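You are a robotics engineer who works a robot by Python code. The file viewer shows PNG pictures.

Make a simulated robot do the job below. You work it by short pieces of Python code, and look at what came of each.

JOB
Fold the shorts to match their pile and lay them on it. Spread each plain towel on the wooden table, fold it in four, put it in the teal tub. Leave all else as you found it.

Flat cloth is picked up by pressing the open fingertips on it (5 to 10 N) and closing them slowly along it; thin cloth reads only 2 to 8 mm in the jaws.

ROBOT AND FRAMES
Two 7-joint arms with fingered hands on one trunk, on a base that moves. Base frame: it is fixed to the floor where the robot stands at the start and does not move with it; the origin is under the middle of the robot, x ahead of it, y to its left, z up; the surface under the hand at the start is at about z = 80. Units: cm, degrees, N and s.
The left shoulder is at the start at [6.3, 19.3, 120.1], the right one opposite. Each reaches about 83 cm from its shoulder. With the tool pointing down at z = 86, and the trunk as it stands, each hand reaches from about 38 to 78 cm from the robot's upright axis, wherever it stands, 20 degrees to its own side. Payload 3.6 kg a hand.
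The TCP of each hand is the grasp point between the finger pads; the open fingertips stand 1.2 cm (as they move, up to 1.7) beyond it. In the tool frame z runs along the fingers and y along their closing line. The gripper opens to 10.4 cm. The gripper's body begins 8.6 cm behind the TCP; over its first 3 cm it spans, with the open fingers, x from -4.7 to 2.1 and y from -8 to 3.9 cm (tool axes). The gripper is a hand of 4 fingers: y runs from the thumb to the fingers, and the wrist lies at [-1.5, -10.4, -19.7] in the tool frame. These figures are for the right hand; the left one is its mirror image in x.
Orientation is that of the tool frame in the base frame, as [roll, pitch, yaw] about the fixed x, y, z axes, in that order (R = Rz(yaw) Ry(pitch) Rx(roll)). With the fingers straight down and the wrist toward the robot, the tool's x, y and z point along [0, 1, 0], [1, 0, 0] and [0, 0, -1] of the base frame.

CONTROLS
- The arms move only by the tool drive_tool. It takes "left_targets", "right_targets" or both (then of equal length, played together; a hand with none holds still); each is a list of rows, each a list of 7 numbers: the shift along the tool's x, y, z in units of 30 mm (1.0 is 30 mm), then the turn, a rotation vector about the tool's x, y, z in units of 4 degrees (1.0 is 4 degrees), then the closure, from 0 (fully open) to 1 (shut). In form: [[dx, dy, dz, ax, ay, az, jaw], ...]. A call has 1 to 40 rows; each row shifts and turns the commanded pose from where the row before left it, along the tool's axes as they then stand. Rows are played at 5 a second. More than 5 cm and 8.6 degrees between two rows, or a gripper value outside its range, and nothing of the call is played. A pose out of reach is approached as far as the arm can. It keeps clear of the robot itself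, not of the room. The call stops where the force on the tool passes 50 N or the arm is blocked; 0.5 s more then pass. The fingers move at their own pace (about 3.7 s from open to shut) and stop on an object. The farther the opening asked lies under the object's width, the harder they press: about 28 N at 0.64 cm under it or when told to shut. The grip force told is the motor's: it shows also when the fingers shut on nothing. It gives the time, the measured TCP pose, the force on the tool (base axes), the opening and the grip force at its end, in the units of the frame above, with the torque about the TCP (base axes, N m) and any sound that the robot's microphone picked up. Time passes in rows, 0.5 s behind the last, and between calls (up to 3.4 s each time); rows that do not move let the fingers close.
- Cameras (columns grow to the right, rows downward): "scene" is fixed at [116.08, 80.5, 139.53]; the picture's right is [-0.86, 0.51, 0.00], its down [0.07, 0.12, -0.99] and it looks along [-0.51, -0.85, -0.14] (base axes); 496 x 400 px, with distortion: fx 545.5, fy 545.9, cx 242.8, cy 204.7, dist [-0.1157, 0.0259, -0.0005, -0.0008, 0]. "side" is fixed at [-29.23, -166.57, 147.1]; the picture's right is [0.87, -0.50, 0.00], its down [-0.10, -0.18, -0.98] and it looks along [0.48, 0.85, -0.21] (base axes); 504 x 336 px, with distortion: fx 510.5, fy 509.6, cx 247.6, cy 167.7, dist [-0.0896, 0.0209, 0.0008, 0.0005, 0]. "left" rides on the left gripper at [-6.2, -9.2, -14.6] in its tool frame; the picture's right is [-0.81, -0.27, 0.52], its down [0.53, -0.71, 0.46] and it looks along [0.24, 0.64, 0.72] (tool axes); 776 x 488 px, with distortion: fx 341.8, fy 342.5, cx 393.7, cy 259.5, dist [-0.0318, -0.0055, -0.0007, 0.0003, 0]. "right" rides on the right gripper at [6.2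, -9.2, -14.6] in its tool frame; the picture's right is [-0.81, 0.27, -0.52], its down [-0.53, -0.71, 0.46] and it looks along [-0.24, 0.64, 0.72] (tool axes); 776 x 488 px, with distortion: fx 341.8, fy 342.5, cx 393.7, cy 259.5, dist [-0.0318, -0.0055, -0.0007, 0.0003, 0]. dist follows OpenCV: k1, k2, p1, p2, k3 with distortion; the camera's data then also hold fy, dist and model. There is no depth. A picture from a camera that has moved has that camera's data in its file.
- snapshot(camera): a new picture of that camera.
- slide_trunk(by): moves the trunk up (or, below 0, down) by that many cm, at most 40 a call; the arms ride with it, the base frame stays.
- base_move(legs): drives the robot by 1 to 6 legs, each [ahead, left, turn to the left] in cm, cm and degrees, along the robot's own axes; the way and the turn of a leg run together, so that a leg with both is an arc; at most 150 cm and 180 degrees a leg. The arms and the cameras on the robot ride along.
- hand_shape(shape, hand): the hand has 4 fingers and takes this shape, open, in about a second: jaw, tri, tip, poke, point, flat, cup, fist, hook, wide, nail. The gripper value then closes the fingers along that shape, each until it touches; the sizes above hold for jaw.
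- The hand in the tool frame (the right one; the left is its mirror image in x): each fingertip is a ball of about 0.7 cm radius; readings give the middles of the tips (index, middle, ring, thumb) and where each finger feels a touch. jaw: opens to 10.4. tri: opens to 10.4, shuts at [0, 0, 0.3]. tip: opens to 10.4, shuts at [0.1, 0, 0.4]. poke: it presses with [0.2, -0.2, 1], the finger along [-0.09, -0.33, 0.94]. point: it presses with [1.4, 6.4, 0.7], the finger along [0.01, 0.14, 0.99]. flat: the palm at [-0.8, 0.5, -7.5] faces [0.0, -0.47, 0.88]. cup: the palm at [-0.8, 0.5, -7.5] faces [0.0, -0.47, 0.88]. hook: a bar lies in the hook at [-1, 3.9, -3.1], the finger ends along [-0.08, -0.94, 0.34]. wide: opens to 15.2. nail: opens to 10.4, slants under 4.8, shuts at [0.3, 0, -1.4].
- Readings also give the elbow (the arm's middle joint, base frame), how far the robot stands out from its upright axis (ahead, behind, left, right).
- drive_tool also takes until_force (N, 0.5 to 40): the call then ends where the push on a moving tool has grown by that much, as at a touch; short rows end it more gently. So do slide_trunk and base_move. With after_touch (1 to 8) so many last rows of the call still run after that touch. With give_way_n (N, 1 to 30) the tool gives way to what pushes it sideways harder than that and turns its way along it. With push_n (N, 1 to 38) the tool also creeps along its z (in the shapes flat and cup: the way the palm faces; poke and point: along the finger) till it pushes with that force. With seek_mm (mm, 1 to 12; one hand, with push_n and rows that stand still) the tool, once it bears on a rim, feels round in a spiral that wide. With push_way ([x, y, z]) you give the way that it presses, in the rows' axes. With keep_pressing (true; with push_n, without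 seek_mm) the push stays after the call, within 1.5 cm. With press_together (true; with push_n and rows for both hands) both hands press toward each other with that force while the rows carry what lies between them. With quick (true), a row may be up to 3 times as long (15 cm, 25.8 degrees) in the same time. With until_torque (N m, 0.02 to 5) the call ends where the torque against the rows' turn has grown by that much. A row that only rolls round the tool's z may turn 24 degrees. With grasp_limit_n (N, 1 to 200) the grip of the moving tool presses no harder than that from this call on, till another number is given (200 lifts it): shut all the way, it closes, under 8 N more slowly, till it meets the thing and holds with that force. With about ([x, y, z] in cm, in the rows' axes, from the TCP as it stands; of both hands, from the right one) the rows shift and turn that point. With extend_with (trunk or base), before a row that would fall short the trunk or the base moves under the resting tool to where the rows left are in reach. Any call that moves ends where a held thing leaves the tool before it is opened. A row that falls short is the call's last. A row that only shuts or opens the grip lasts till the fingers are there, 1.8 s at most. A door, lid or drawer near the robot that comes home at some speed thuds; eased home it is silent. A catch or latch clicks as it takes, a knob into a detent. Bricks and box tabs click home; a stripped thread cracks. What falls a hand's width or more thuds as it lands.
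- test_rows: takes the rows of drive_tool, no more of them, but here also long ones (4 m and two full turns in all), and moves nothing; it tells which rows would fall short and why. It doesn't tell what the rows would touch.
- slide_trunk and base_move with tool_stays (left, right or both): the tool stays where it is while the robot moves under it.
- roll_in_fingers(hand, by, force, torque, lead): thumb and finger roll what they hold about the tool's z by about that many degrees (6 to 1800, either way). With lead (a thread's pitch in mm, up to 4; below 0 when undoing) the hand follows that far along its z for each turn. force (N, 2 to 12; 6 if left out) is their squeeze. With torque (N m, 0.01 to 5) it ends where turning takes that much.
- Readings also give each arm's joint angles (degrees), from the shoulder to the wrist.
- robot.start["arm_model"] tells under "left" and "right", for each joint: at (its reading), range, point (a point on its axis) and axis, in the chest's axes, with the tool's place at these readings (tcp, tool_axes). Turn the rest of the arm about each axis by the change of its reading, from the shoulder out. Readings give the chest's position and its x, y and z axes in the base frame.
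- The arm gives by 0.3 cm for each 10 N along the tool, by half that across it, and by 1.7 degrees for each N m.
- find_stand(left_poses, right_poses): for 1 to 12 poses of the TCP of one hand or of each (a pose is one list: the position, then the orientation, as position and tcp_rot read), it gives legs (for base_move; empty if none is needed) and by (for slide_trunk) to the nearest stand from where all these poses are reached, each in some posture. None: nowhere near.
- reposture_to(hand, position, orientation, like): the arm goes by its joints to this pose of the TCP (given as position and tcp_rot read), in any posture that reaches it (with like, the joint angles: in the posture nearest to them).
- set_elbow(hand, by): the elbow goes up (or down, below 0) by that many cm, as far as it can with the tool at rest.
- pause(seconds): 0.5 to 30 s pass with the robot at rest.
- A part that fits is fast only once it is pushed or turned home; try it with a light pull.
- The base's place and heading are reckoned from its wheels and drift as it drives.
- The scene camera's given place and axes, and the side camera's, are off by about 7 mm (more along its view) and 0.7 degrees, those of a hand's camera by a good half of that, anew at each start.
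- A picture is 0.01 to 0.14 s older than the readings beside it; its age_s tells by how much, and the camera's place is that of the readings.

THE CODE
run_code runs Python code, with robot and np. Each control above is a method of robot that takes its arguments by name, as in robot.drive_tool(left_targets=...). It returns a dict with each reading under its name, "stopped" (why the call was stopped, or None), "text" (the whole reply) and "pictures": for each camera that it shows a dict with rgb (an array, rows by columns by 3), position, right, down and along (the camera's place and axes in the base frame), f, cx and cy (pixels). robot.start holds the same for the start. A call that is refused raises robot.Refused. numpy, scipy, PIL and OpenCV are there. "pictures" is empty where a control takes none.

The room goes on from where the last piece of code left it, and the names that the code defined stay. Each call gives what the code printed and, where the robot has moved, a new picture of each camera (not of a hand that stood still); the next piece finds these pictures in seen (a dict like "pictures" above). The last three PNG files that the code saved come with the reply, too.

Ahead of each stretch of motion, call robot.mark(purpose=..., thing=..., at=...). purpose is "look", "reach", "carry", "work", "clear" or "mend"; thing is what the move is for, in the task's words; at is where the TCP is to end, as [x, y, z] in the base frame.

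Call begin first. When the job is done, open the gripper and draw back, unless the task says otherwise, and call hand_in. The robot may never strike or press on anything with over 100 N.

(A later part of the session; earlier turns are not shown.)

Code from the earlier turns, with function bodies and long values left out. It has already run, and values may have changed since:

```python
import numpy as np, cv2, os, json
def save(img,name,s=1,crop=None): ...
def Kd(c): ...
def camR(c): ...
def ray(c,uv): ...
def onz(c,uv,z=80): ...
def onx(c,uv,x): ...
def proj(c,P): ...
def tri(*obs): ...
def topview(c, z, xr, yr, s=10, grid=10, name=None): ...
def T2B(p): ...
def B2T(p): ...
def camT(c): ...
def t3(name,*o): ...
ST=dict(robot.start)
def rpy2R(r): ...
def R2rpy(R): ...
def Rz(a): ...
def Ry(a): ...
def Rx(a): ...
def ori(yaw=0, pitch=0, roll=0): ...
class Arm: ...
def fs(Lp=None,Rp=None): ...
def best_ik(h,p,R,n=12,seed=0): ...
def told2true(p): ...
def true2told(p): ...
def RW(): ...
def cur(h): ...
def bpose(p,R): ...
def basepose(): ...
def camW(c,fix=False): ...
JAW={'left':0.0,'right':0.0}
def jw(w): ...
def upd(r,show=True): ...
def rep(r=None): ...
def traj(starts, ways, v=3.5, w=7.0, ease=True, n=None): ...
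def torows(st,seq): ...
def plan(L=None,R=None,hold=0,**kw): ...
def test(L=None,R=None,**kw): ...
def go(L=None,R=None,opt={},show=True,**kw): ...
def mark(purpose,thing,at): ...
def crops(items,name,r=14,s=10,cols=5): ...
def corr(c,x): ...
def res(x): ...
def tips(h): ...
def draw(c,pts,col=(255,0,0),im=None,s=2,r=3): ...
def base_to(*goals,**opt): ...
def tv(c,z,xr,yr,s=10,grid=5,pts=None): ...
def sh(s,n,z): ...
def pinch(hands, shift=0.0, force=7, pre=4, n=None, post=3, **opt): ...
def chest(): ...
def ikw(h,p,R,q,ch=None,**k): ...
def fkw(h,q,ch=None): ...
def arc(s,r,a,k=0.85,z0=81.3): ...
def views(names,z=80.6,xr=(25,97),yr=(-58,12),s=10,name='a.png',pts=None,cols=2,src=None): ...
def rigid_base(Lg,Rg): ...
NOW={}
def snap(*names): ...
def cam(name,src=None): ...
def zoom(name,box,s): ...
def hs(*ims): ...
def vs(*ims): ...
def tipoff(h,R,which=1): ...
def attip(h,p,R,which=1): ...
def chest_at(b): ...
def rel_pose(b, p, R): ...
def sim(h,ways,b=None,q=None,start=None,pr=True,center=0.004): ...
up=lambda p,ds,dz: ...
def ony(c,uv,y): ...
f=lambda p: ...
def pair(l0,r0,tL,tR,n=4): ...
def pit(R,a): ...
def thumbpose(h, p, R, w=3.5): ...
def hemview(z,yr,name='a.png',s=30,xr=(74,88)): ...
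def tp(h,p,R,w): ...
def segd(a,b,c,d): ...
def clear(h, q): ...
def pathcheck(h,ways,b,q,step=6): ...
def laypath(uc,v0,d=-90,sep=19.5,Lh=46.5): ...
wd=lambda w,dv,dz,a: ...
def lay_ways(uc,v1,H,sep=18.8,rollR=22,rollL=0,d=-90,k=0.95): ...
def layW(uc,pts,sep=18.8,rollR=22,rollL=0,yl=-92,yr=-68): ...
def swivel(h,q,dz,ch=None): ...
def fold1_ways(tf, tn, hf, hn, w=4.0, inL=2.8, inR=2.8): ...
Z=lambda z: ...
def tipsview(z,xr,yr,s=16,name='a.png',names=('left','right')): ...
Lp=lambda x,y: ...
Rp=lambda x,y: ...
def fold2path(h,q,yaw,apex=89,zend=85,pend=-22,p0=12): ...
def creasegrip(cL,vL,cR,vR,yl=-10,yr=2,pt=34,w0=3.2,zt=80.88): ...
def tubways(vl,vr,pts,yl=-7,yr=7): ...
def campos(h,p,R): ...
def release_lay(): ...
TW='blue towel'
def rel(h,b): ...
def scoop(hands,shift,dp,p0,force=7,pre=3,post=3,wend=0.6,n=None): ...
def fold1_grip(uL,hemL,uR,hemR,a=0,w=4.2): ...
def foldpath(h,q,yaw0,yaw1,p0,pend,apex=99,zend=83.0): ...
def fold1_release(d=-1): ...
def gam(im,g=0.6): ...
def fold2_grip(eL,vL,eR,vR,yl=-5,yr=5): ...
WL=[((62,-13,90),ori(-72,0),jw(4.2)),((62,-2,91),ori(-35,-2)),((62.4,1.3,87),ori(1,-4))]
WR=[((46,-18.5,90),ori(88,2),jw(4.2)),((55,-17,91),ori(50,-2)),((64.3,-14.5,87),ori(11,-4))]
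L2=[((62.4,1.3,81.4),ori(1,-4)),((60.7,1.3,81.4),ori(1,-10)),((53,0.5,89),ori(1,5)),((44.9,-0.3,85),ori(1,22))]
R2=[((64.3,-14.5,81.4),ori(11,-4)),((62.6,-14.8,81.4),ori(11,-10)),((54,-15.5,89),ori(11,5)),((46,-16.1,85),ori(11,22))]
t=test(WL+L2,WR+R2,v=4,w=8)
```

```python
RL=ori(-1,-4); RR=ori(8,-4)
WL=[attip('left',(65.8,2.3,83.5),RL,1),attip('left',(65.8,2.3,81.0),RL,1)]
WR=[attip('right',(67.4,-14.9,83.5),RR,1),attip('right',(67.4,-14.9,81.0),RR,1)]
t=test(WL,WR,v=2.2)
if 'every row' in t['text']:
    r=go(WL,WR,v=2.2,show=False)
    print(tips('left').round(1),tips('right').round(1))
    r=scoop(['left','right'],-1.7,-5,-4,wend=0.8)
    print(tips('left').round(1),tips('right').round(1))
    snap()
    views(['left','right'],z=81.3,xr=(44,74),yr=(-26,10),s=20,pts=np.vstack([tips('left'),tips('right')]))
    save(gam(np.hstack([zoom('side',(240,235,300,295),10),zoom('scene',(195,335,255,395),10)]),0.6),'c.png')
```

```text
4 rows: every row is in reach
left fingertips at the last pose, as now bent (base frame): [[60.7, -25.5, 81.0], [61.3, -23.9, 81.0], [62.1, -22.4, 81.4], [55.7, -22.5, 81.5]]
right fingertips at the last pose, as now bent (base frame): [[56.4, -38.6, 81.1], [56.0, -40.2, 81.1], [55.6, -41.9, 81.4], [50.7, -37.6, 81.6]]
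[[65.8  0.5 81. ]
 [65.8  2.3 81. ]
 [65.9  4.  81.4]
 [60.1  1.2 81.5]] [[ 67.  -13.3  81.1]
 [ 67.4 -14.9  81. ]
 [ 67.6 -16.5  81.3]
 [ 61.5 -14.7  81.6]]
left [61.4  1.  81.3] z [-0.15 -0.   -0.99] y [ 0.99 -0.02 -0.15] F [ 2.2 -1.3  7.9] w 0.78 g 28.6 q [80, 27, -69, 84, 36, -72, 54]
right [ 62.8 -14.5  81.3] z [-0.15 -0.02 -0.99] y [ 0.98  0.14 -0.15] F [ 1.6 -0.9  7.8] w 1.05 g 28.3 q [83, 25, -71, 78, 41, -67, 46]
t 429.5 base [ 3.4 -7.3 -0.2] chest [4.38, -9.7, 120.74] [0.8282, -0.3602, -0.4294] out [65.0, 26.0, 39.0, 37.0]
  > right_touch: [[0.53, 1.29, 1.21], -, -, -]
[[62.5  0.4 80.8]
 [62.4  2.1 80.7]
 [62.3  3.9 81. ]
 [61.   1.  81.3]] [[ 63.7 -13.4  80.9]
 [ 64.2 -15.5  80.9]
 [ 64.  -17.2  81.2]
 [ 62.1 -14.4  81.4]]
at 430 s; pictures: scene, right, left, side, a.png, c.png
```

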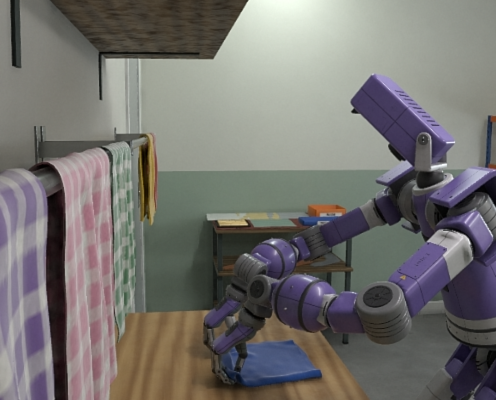

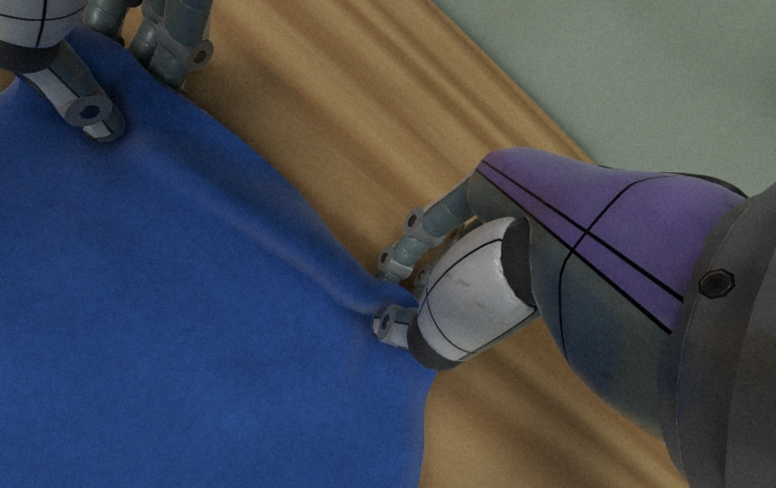

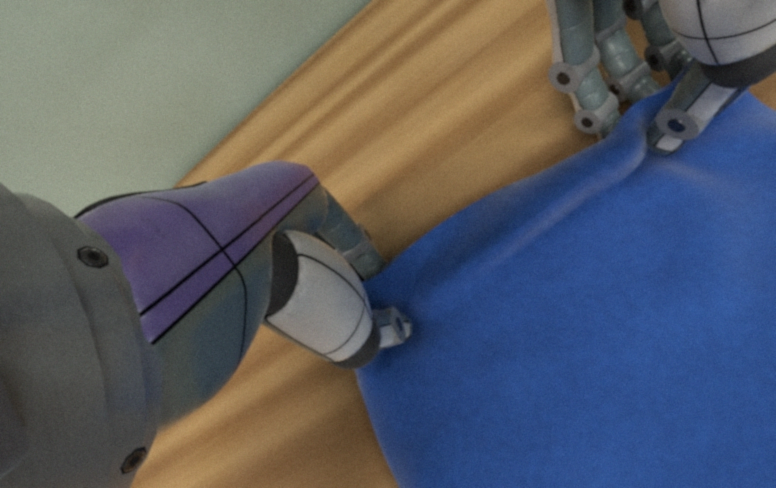

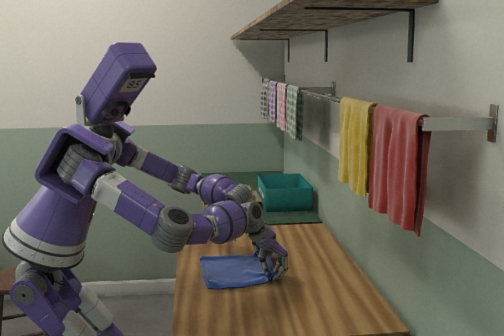

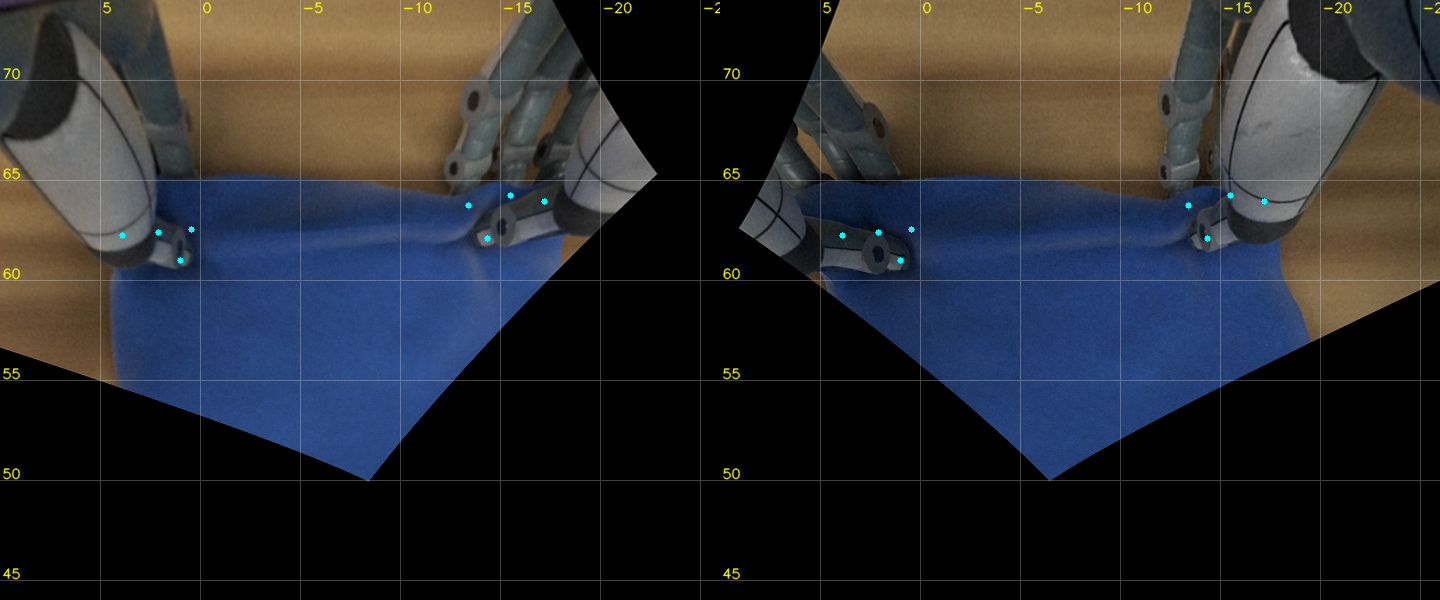

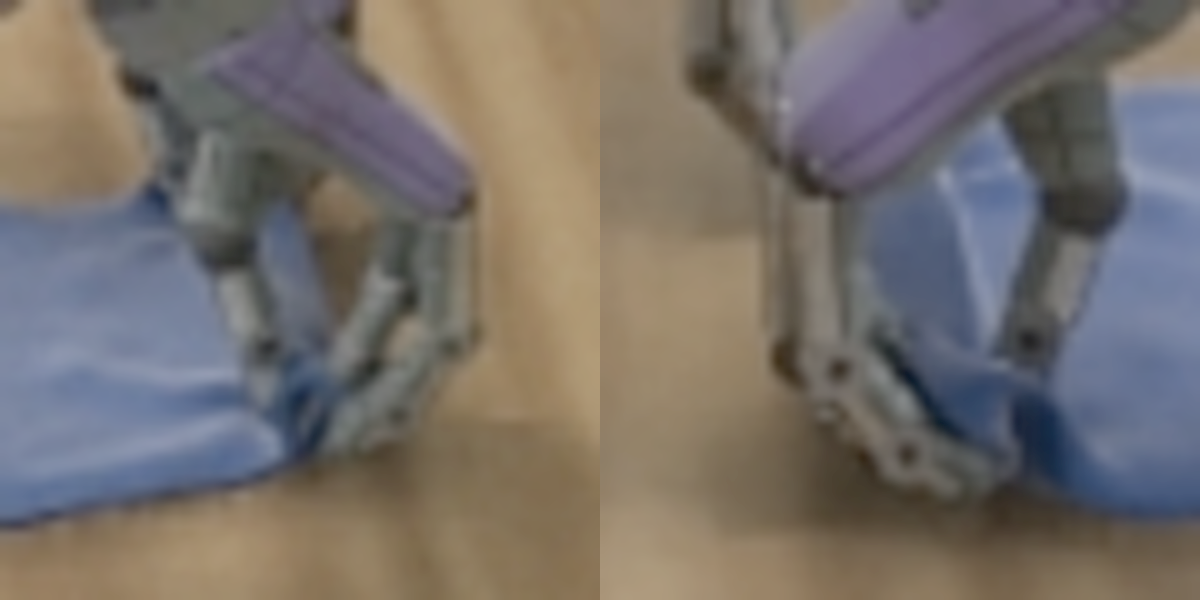

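```python
WL=fold2path('left',(46.2,-0.3),-1,pend=22,p0=-9); WR=fold2path('right',(47.3,-15.9),8,pend=22,p0=-9)
t=test(WL,WR,v=1.7,w=4)
if 'every row' in t['text']:
    mark('work','blue towel',(46.2,-0.3,85))
    r=go(WL,WR,v=1.7,w=4)
    snap()
    views(['left','right'],z=81,xr=(34,64),yr=(-26,10),s=20,pts=np.vstack([tips('left'),tips('right')]))
    save(gam(np.hstack([zoom('side',(185,235,265,300),9),zoom('scene',(255,330,335,395),9)]),0.6),'c.png')
```

```text
14 rows: every row is in reach
left fingertips at the last pose, as now bent (base frame): [[43.3, -18.9, 84.9], [43.7, -17.7, 84.8], [44.0, -15.9, 84.8], [42.0, -18.0, 84.5]]
right fingertips at the last pose, as now bent (base frame): [[38.5, -32.4, 84.8], [38.1, -34.6, 84.9], [37.1, -36.0, 85.0], [36.6, -32.8, 84.3]]
14 rows
left [46.  -0.1 84.8] z [ 0.36 -0.01 -0.93] y [ 0.93 -0.02  0.36] F [ 0.5 -0.1 -0.2] w 0.31 g 27.8 q [62, 41, -83, 131, -17, -88, 85]
right [ 47.1 -15.8  84.7] z [ 0.36  0.05 -0.93] y [0.92 0.13 0.36] F [0.4 0.8 0.1] w 0.42 g 27.6 q [60, 47, -78, 131, -14, -74, 80]
t 433.4 base [ 3.4 -7.3 -0.2] chest [4.46, -9.7, 120.81] [0.8284, -0.3602, -0.4289] out [48.0, 26.0, 44.0, 47.0]
at 433 s; pictures: scene, right, left, side, a.png, c.png
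```

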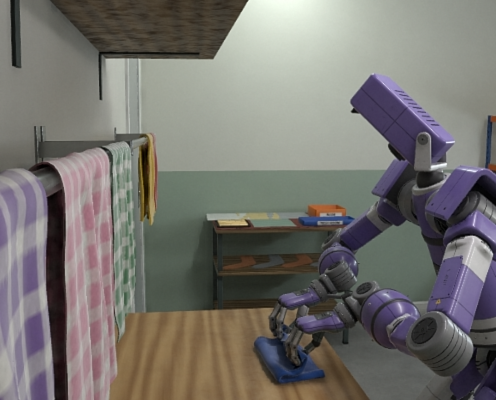

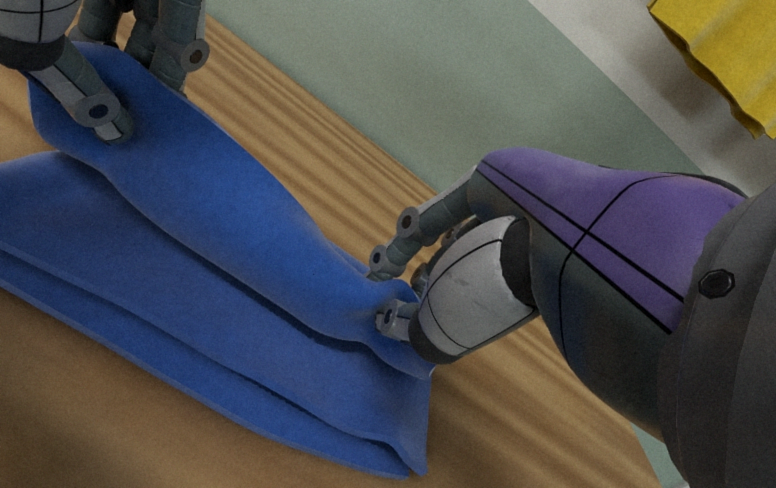

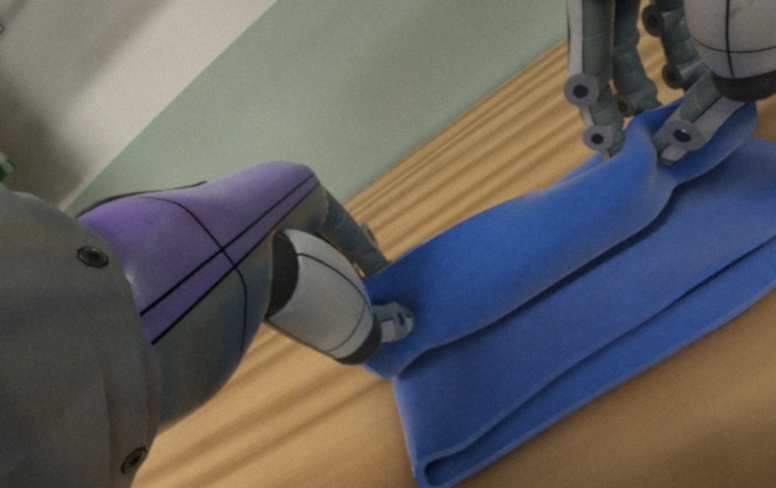

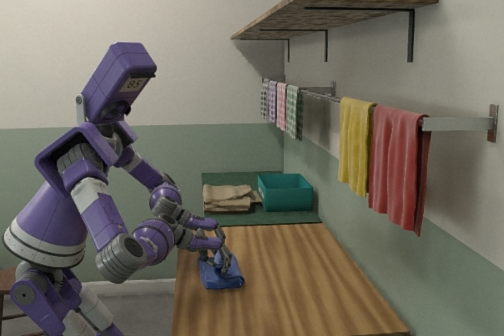

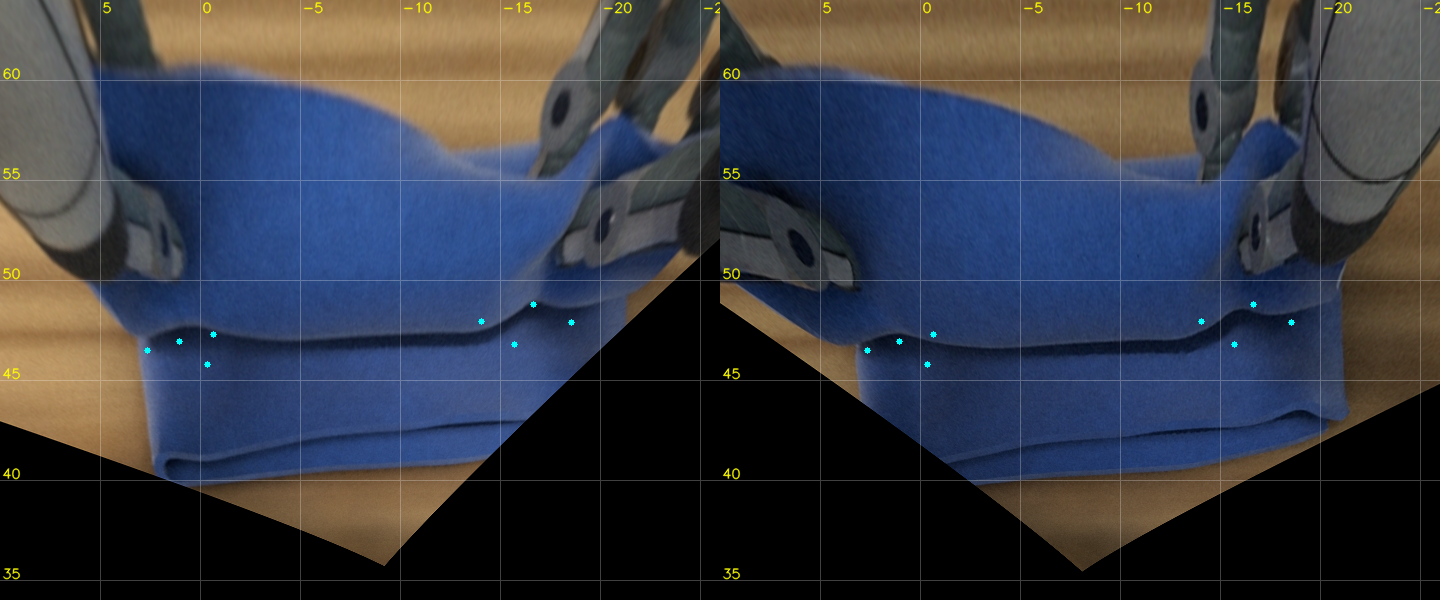

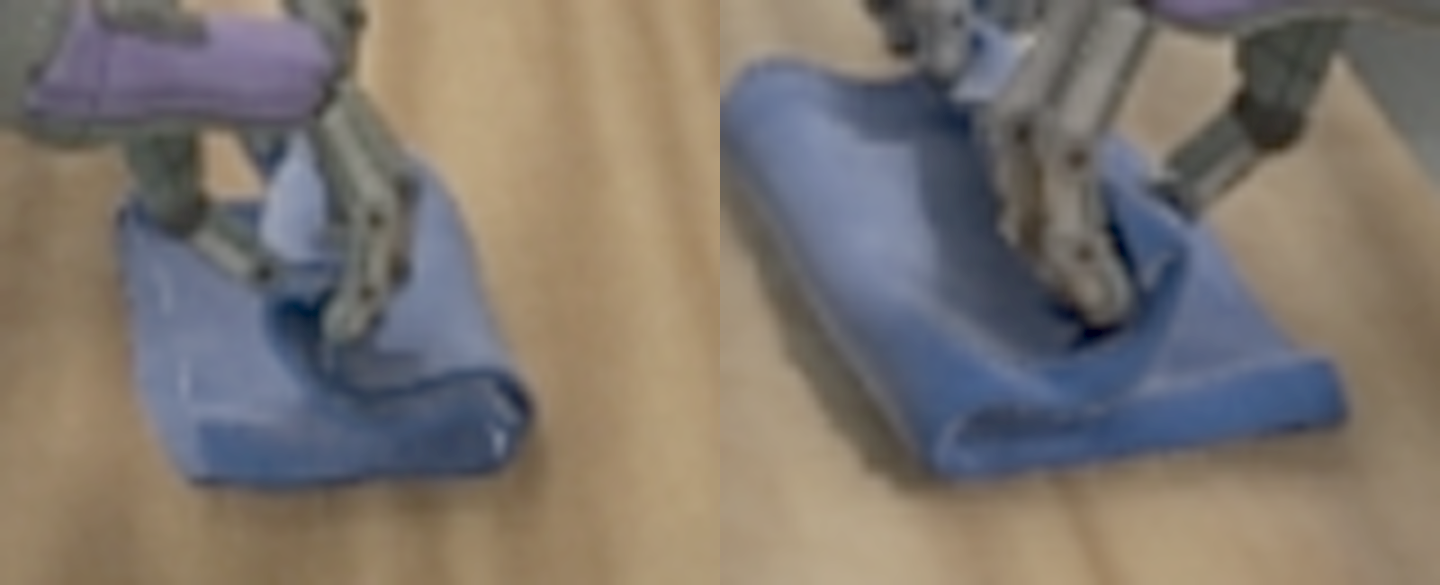

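```python
import inspect
snap()
print(cur('left')[0],cur('right')[0]); print(tips('left').round(1)); print(tips('right').round(1))
save(np.vstack([gam(NOW['left']['rgb'],0.7),gam(NOW['right']['rgb'],0.7)]),'a.png',s=1.3)
tipsview(81,(32,62),(-28,10),s=18,name='b.png',names=('left','right','scene','side'))
save(np.hstack([NOW['scene']['rgb'][:336],NOW['side']['rgb']]),'c.png',s=1.6)
```

```text
[46.00846465 -0.14724445 84.75      ] [ 47.14727713 -15.82651759  84.67      ]
[[47.3 -0.7 84.8]
 [46.9  1.1 84.7]
 [46.5  2.6 84.9]
 [45.8 -0.3 84.5]]
[[ 47.9 -14.1  84.7]
 [ 48.8 -16.6  84.6]
 [ 47.9 -18.6  84.7]
 [ 46.8 -15.7  84.4]]
at 433 s; pictures: a.png, b.png, c.png
```

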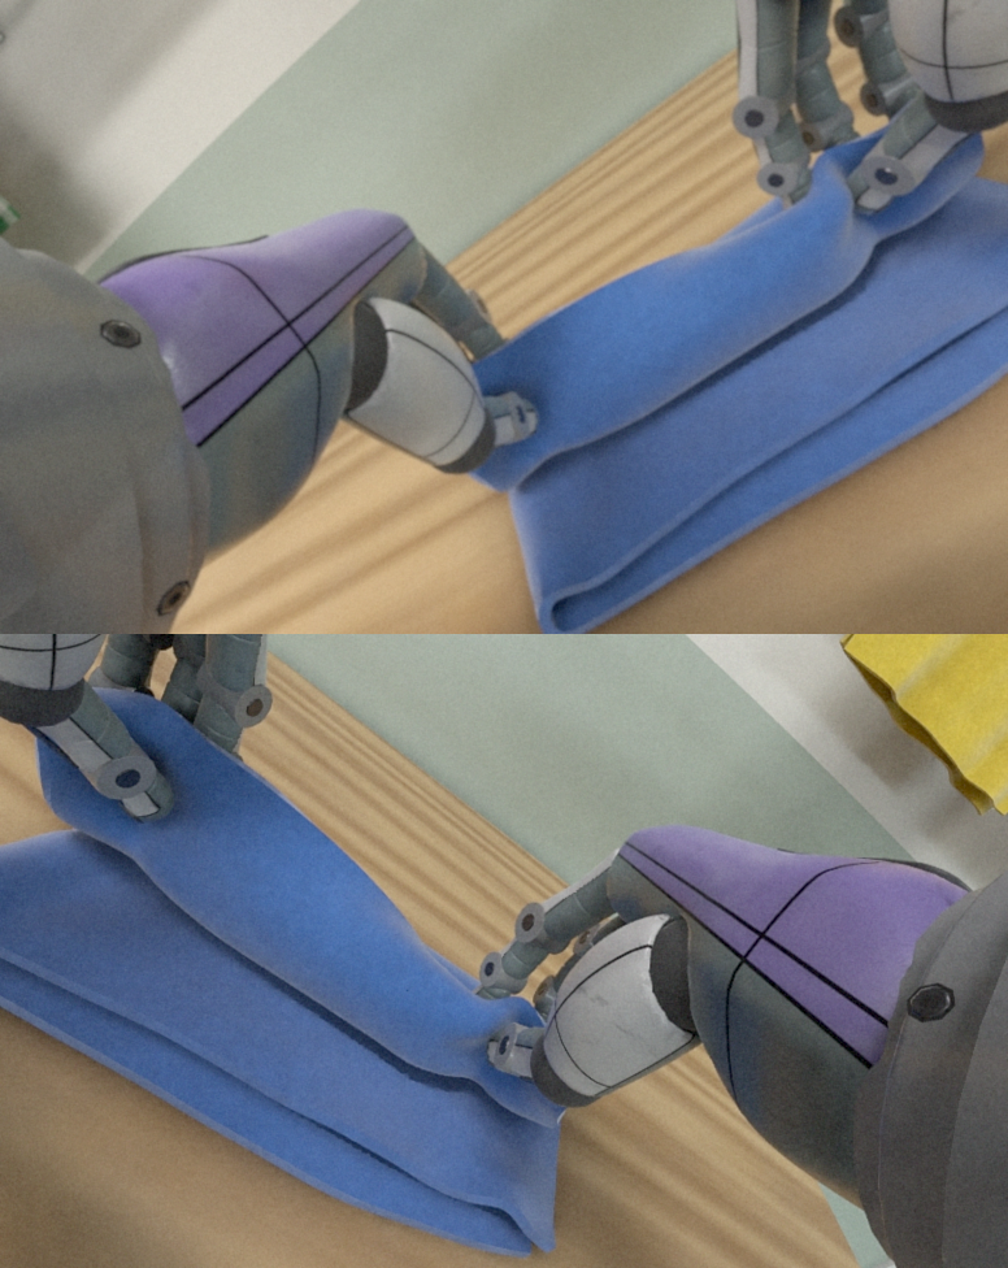

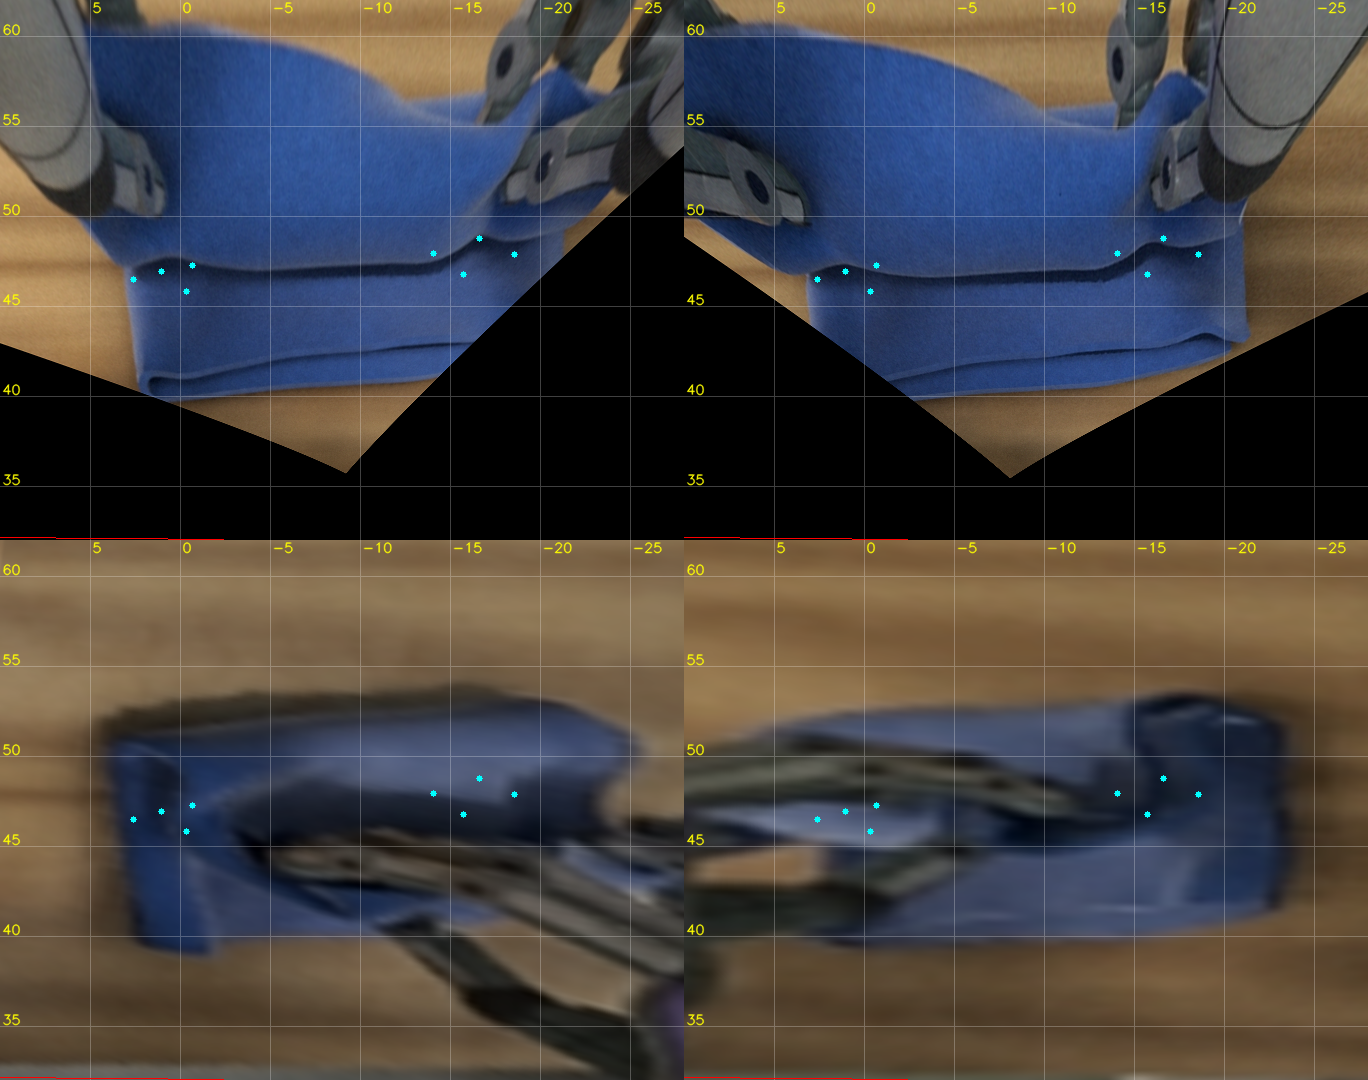

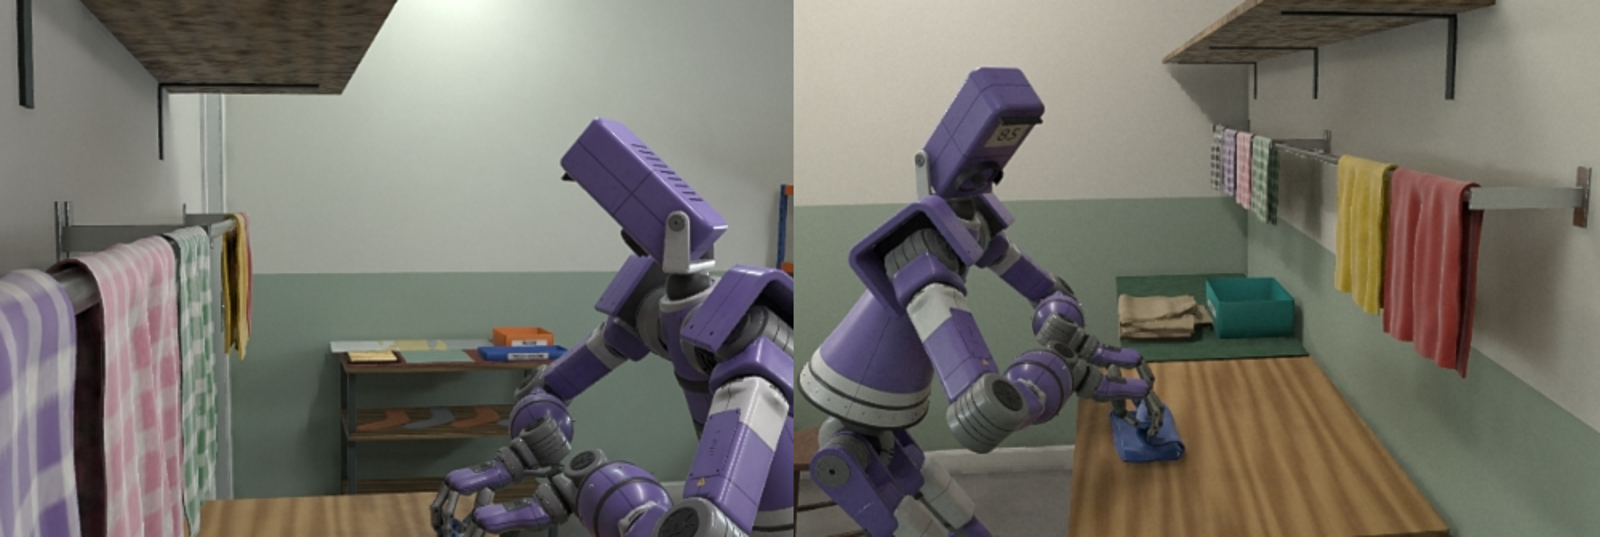

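```python
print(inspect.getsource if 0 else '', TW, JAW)
W={}
for h,y in (('left',-1),('right',8)):
    p,R=cur(h)
    W[h]=[(p+[-1.3,0,0.0],ori(y,16),jw(2.4)),(p+[-3.0,0,-0.1],ori(y*0.8,8),jw(4.8)),(p+[-4.4,0,-0.2],ori(y*0.6,2),jw(6.5))]
r=test(W['left'],W['right'],n=12,ease=False,hold=1)
if 'every row' in r['text']:
    mark('work',TW,W['left'][-1][0])
    r=go(W['left'],W['right'],n=12,ease=False,hold=1)
    snap(); print(tips('left').round(1)); print(tips('right').round(1))
    save(np.vstack([gam(NOW['left']['rgb'],0.7),gam(NOW['right']['rgb'],0.7)]),'a.png',s=1.3)
    tipsview(82,(32,62),(-28,10),s=18,name='b.png',names=('left','right','scene','side'))
```

```text
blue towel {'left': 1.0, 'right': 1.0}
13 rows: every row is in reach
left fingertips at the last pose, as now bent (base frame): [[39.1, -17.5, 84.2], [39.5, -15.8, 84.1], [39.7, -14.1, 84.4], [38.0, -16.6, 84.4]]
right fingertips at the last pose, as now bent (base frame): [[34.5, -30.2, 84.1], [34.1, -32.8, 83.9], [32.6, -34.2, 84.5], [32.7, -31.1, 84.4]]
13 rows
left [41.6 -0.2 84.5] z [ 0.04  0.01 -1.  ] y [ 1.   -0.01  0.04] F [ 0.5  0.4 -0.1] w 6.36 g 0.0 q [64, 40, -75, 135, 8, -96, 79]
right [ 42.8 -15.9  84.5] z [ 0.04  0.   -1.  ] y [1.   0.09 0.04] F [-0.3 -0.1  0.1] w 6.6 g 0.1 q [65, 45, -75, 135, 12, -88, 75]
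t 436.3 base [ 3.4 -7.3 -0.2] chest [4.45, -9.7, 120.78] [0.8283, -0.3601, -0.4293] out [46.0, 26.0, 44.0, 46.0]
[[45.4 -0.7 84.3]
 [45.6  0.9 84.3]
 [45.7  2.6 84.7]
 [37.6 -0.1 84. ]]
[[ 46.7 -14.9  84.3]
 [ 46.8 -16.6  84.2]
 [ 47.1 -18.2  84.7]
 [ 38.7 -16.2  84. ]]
at 436 s; pictures: scene, right, left, side, a.png, b.png
```

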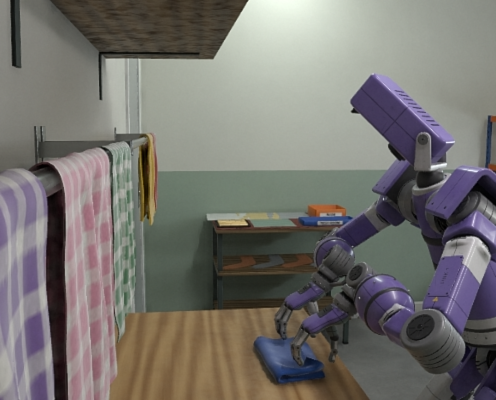

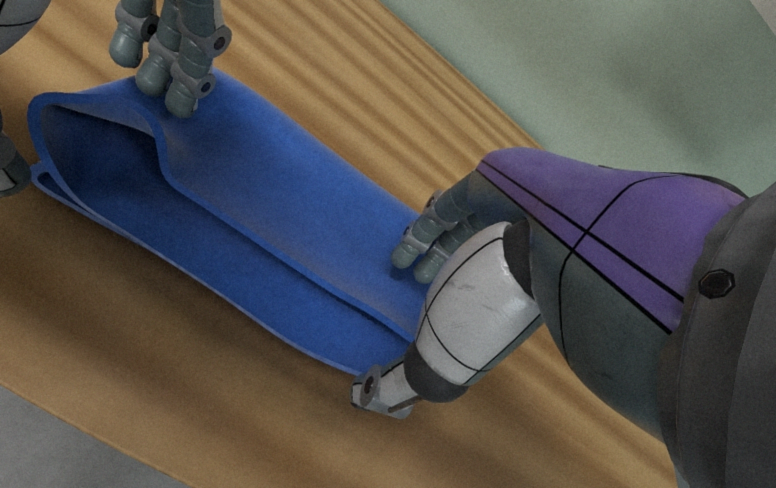

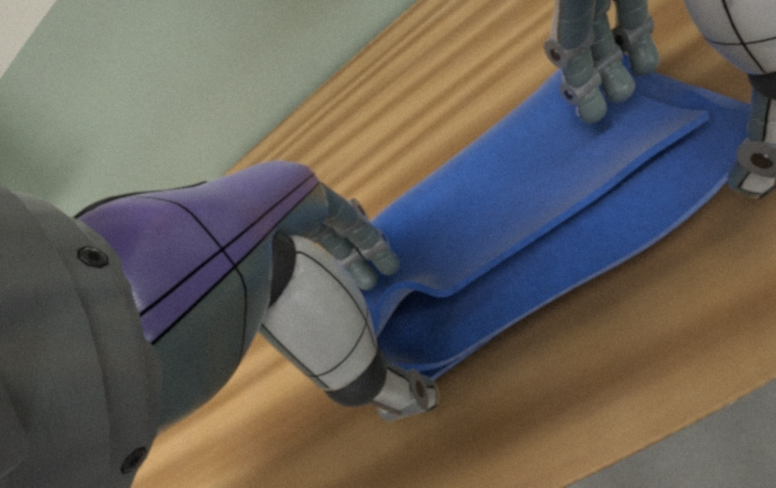

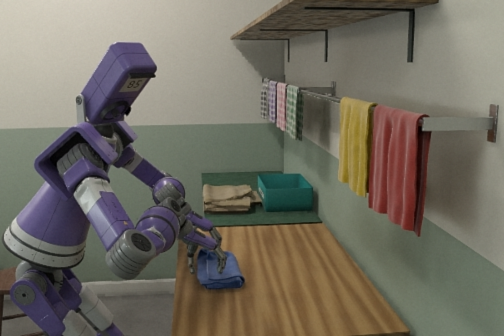

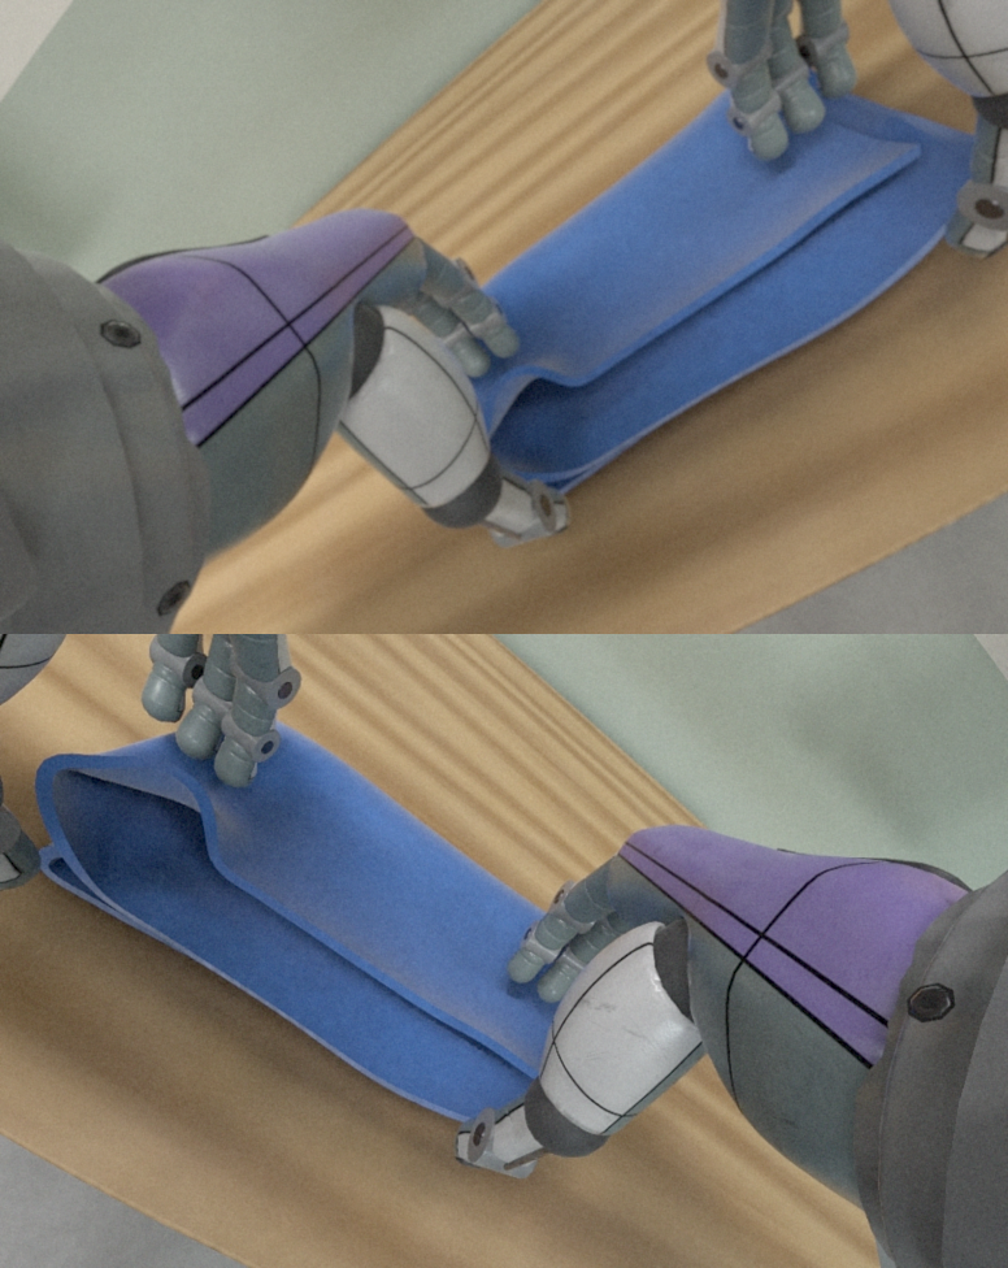

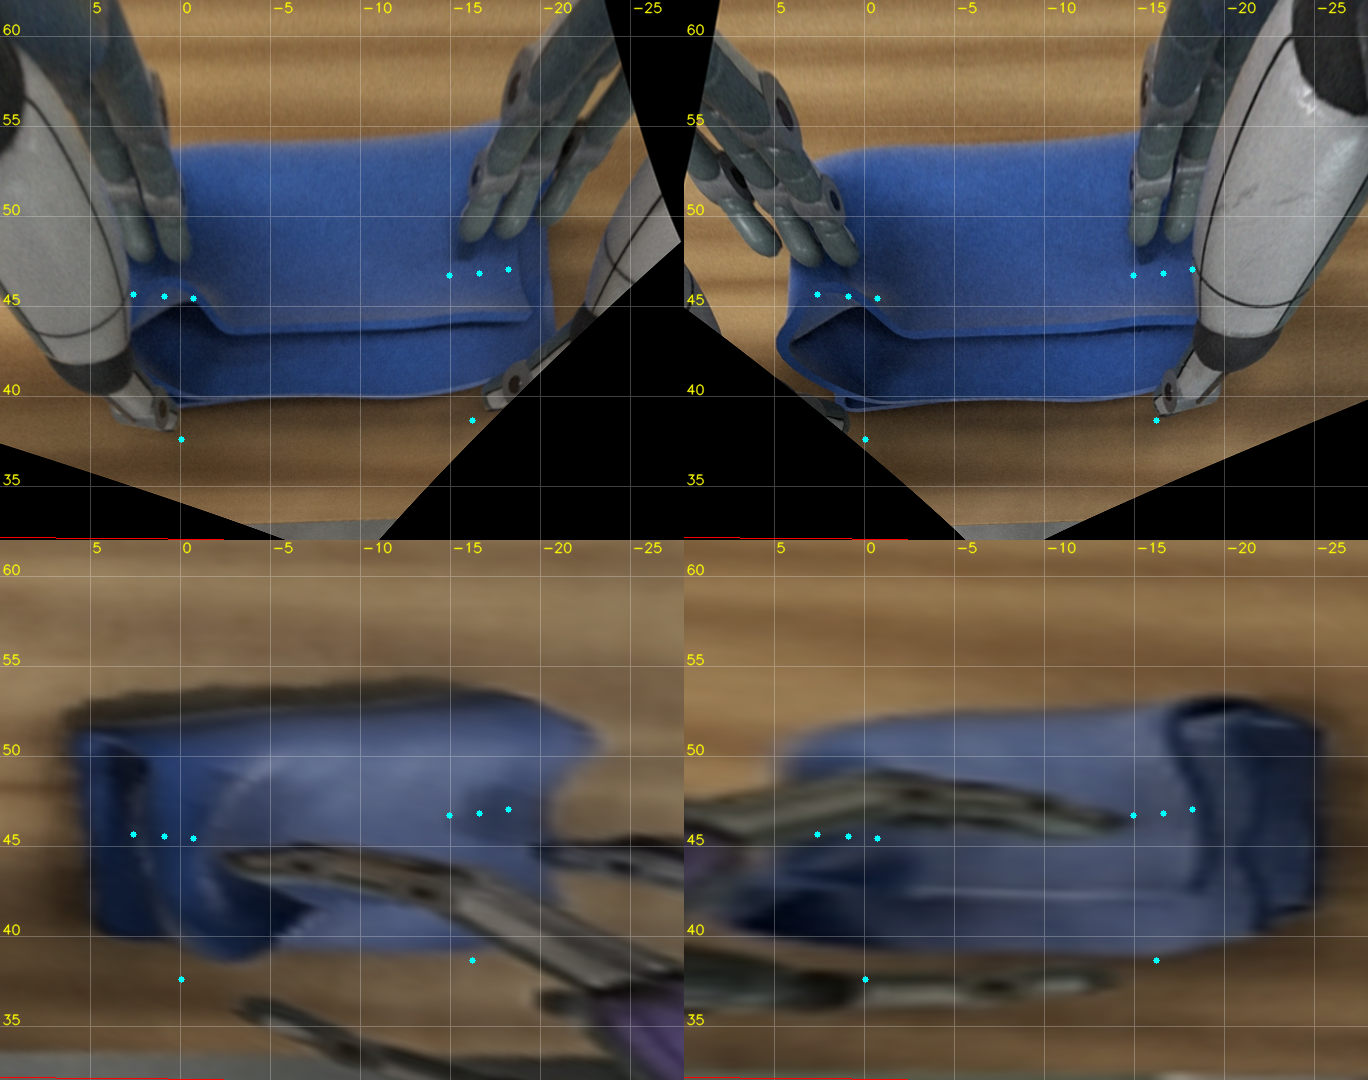

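```python
def tipw(h,p,R,w,which=1):
    # TCP way-point so that the chosen tip (at opening w) is at p
    sx=-1 if h=='left' else 1
    off={1:np.array([-1.1*sx,w/2+0.72,0.4]),3:np.array([0,-w/2-0.8,0.3])}[which]
    return (np.array(p,float)-R@off,R,jw(w))
print(np.array(ST['left_fingertips']),np.array(ST['right_fingertips']))
W={}
for h,y in (('left',-1),('right',5)):
    m=tips(h)[1]
    W[h]=[tipw(h,(m[0]+0.9,m[1]-(0.3 if h=='left' else -0.3),83.7),ori(y,-2),6.2),tipw(h,(m[0]+0.7,m[1]-(0.5 if h=='left' else -0.4),82.8),ori(y,-5),5.9),tipw(h,(m[0]-1.5,m[1]-(0.5 if h=='left' else -0.4),82.6),ori(y,-7),5.6)]
r=test(W['left'],W['right'],n=9,ease=False)
if 'every row' in r['text']:
    mark('work',TW,W['left'][-1][0])
    r=go(W['left'],W['right'],n=9,ease=False)
    snap(); print(tips('left').round(1)); print(tips('right').round(1))
    save(np.vstack([gam(NOW['left']['rgb'],0.7),gam(NOW['right']['rgb'],0.7)]),'a.png',s=1.3)
    tipsview(82,(32,62),(-28,10),s=18,name='b.png',names=('left','right','scene','side'))
```

```text
[[-0.52  3.83  0.37]
 [ 1.1   3.92  0.37]
 [ 2.82  4.04 -0.01]
 [ 0.02 -4.03  0.35]] [[ 0.57  4.01  0.42]
 [-1.11  3.98  0.47]
 [-2.75  4.08  0.  ]
 [ 0.   -4.12  0.38]]
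9 rows: every row is in reach
left fingertips at the last pose, as now bent (base frame): [[40.3, -18.7, 82.5], [41.0, -17.1, 82.5], [41.9, -15.6, 82.9], [33.4, -14.9, 83.6]]
right fingertips at the last pose, as now bent (base frame): [[36.3, -31.3, 82.5], [35.7, -32.9, 82.5], [35.2, -34.6, 82.9], [28.4, -29.4, 83.6]]
9 rows
left [40.7 -0.6 83.4] z [-0.13 -0.   -0.99] y [ 0.99 -0.01 -0.13] F [0.7 0.1 0.3] w 5.63 g 0.1 q [65, 38, -73, 132, 20, -97, 78]
right [ 41.8 -15.5  83.4] z [-0.13 -0.01 -0.99] y [ 0.99  0.09 -0.13] F [0.2 0.1 0.7] w 5.71 g 0.1 q [67, 42, -72, 131, 24, -90, 72]
t 438.6 base [ 3.4 -7.3 -0.2] chest [4.48, -9.71, 120.72] [0.8278, -0.3599, -0.4304] out [46.0, 26.0, 43.0, 45.0]
[[44.  -1.2 82.6]
 [44.1  0.5 82.6]
 [44.2  2.1 82.9]
 [37.  -0.6 83.5]]
[[ 45.2 -14.5  82.5]
 [ 45.3 -16.3  82.5]
 [ 45.5 -18.   82.9]
 [ 38.3 -15.9  83.6]]
at 439 s; pictures: scene, right, left, side, a.png, b.png
```

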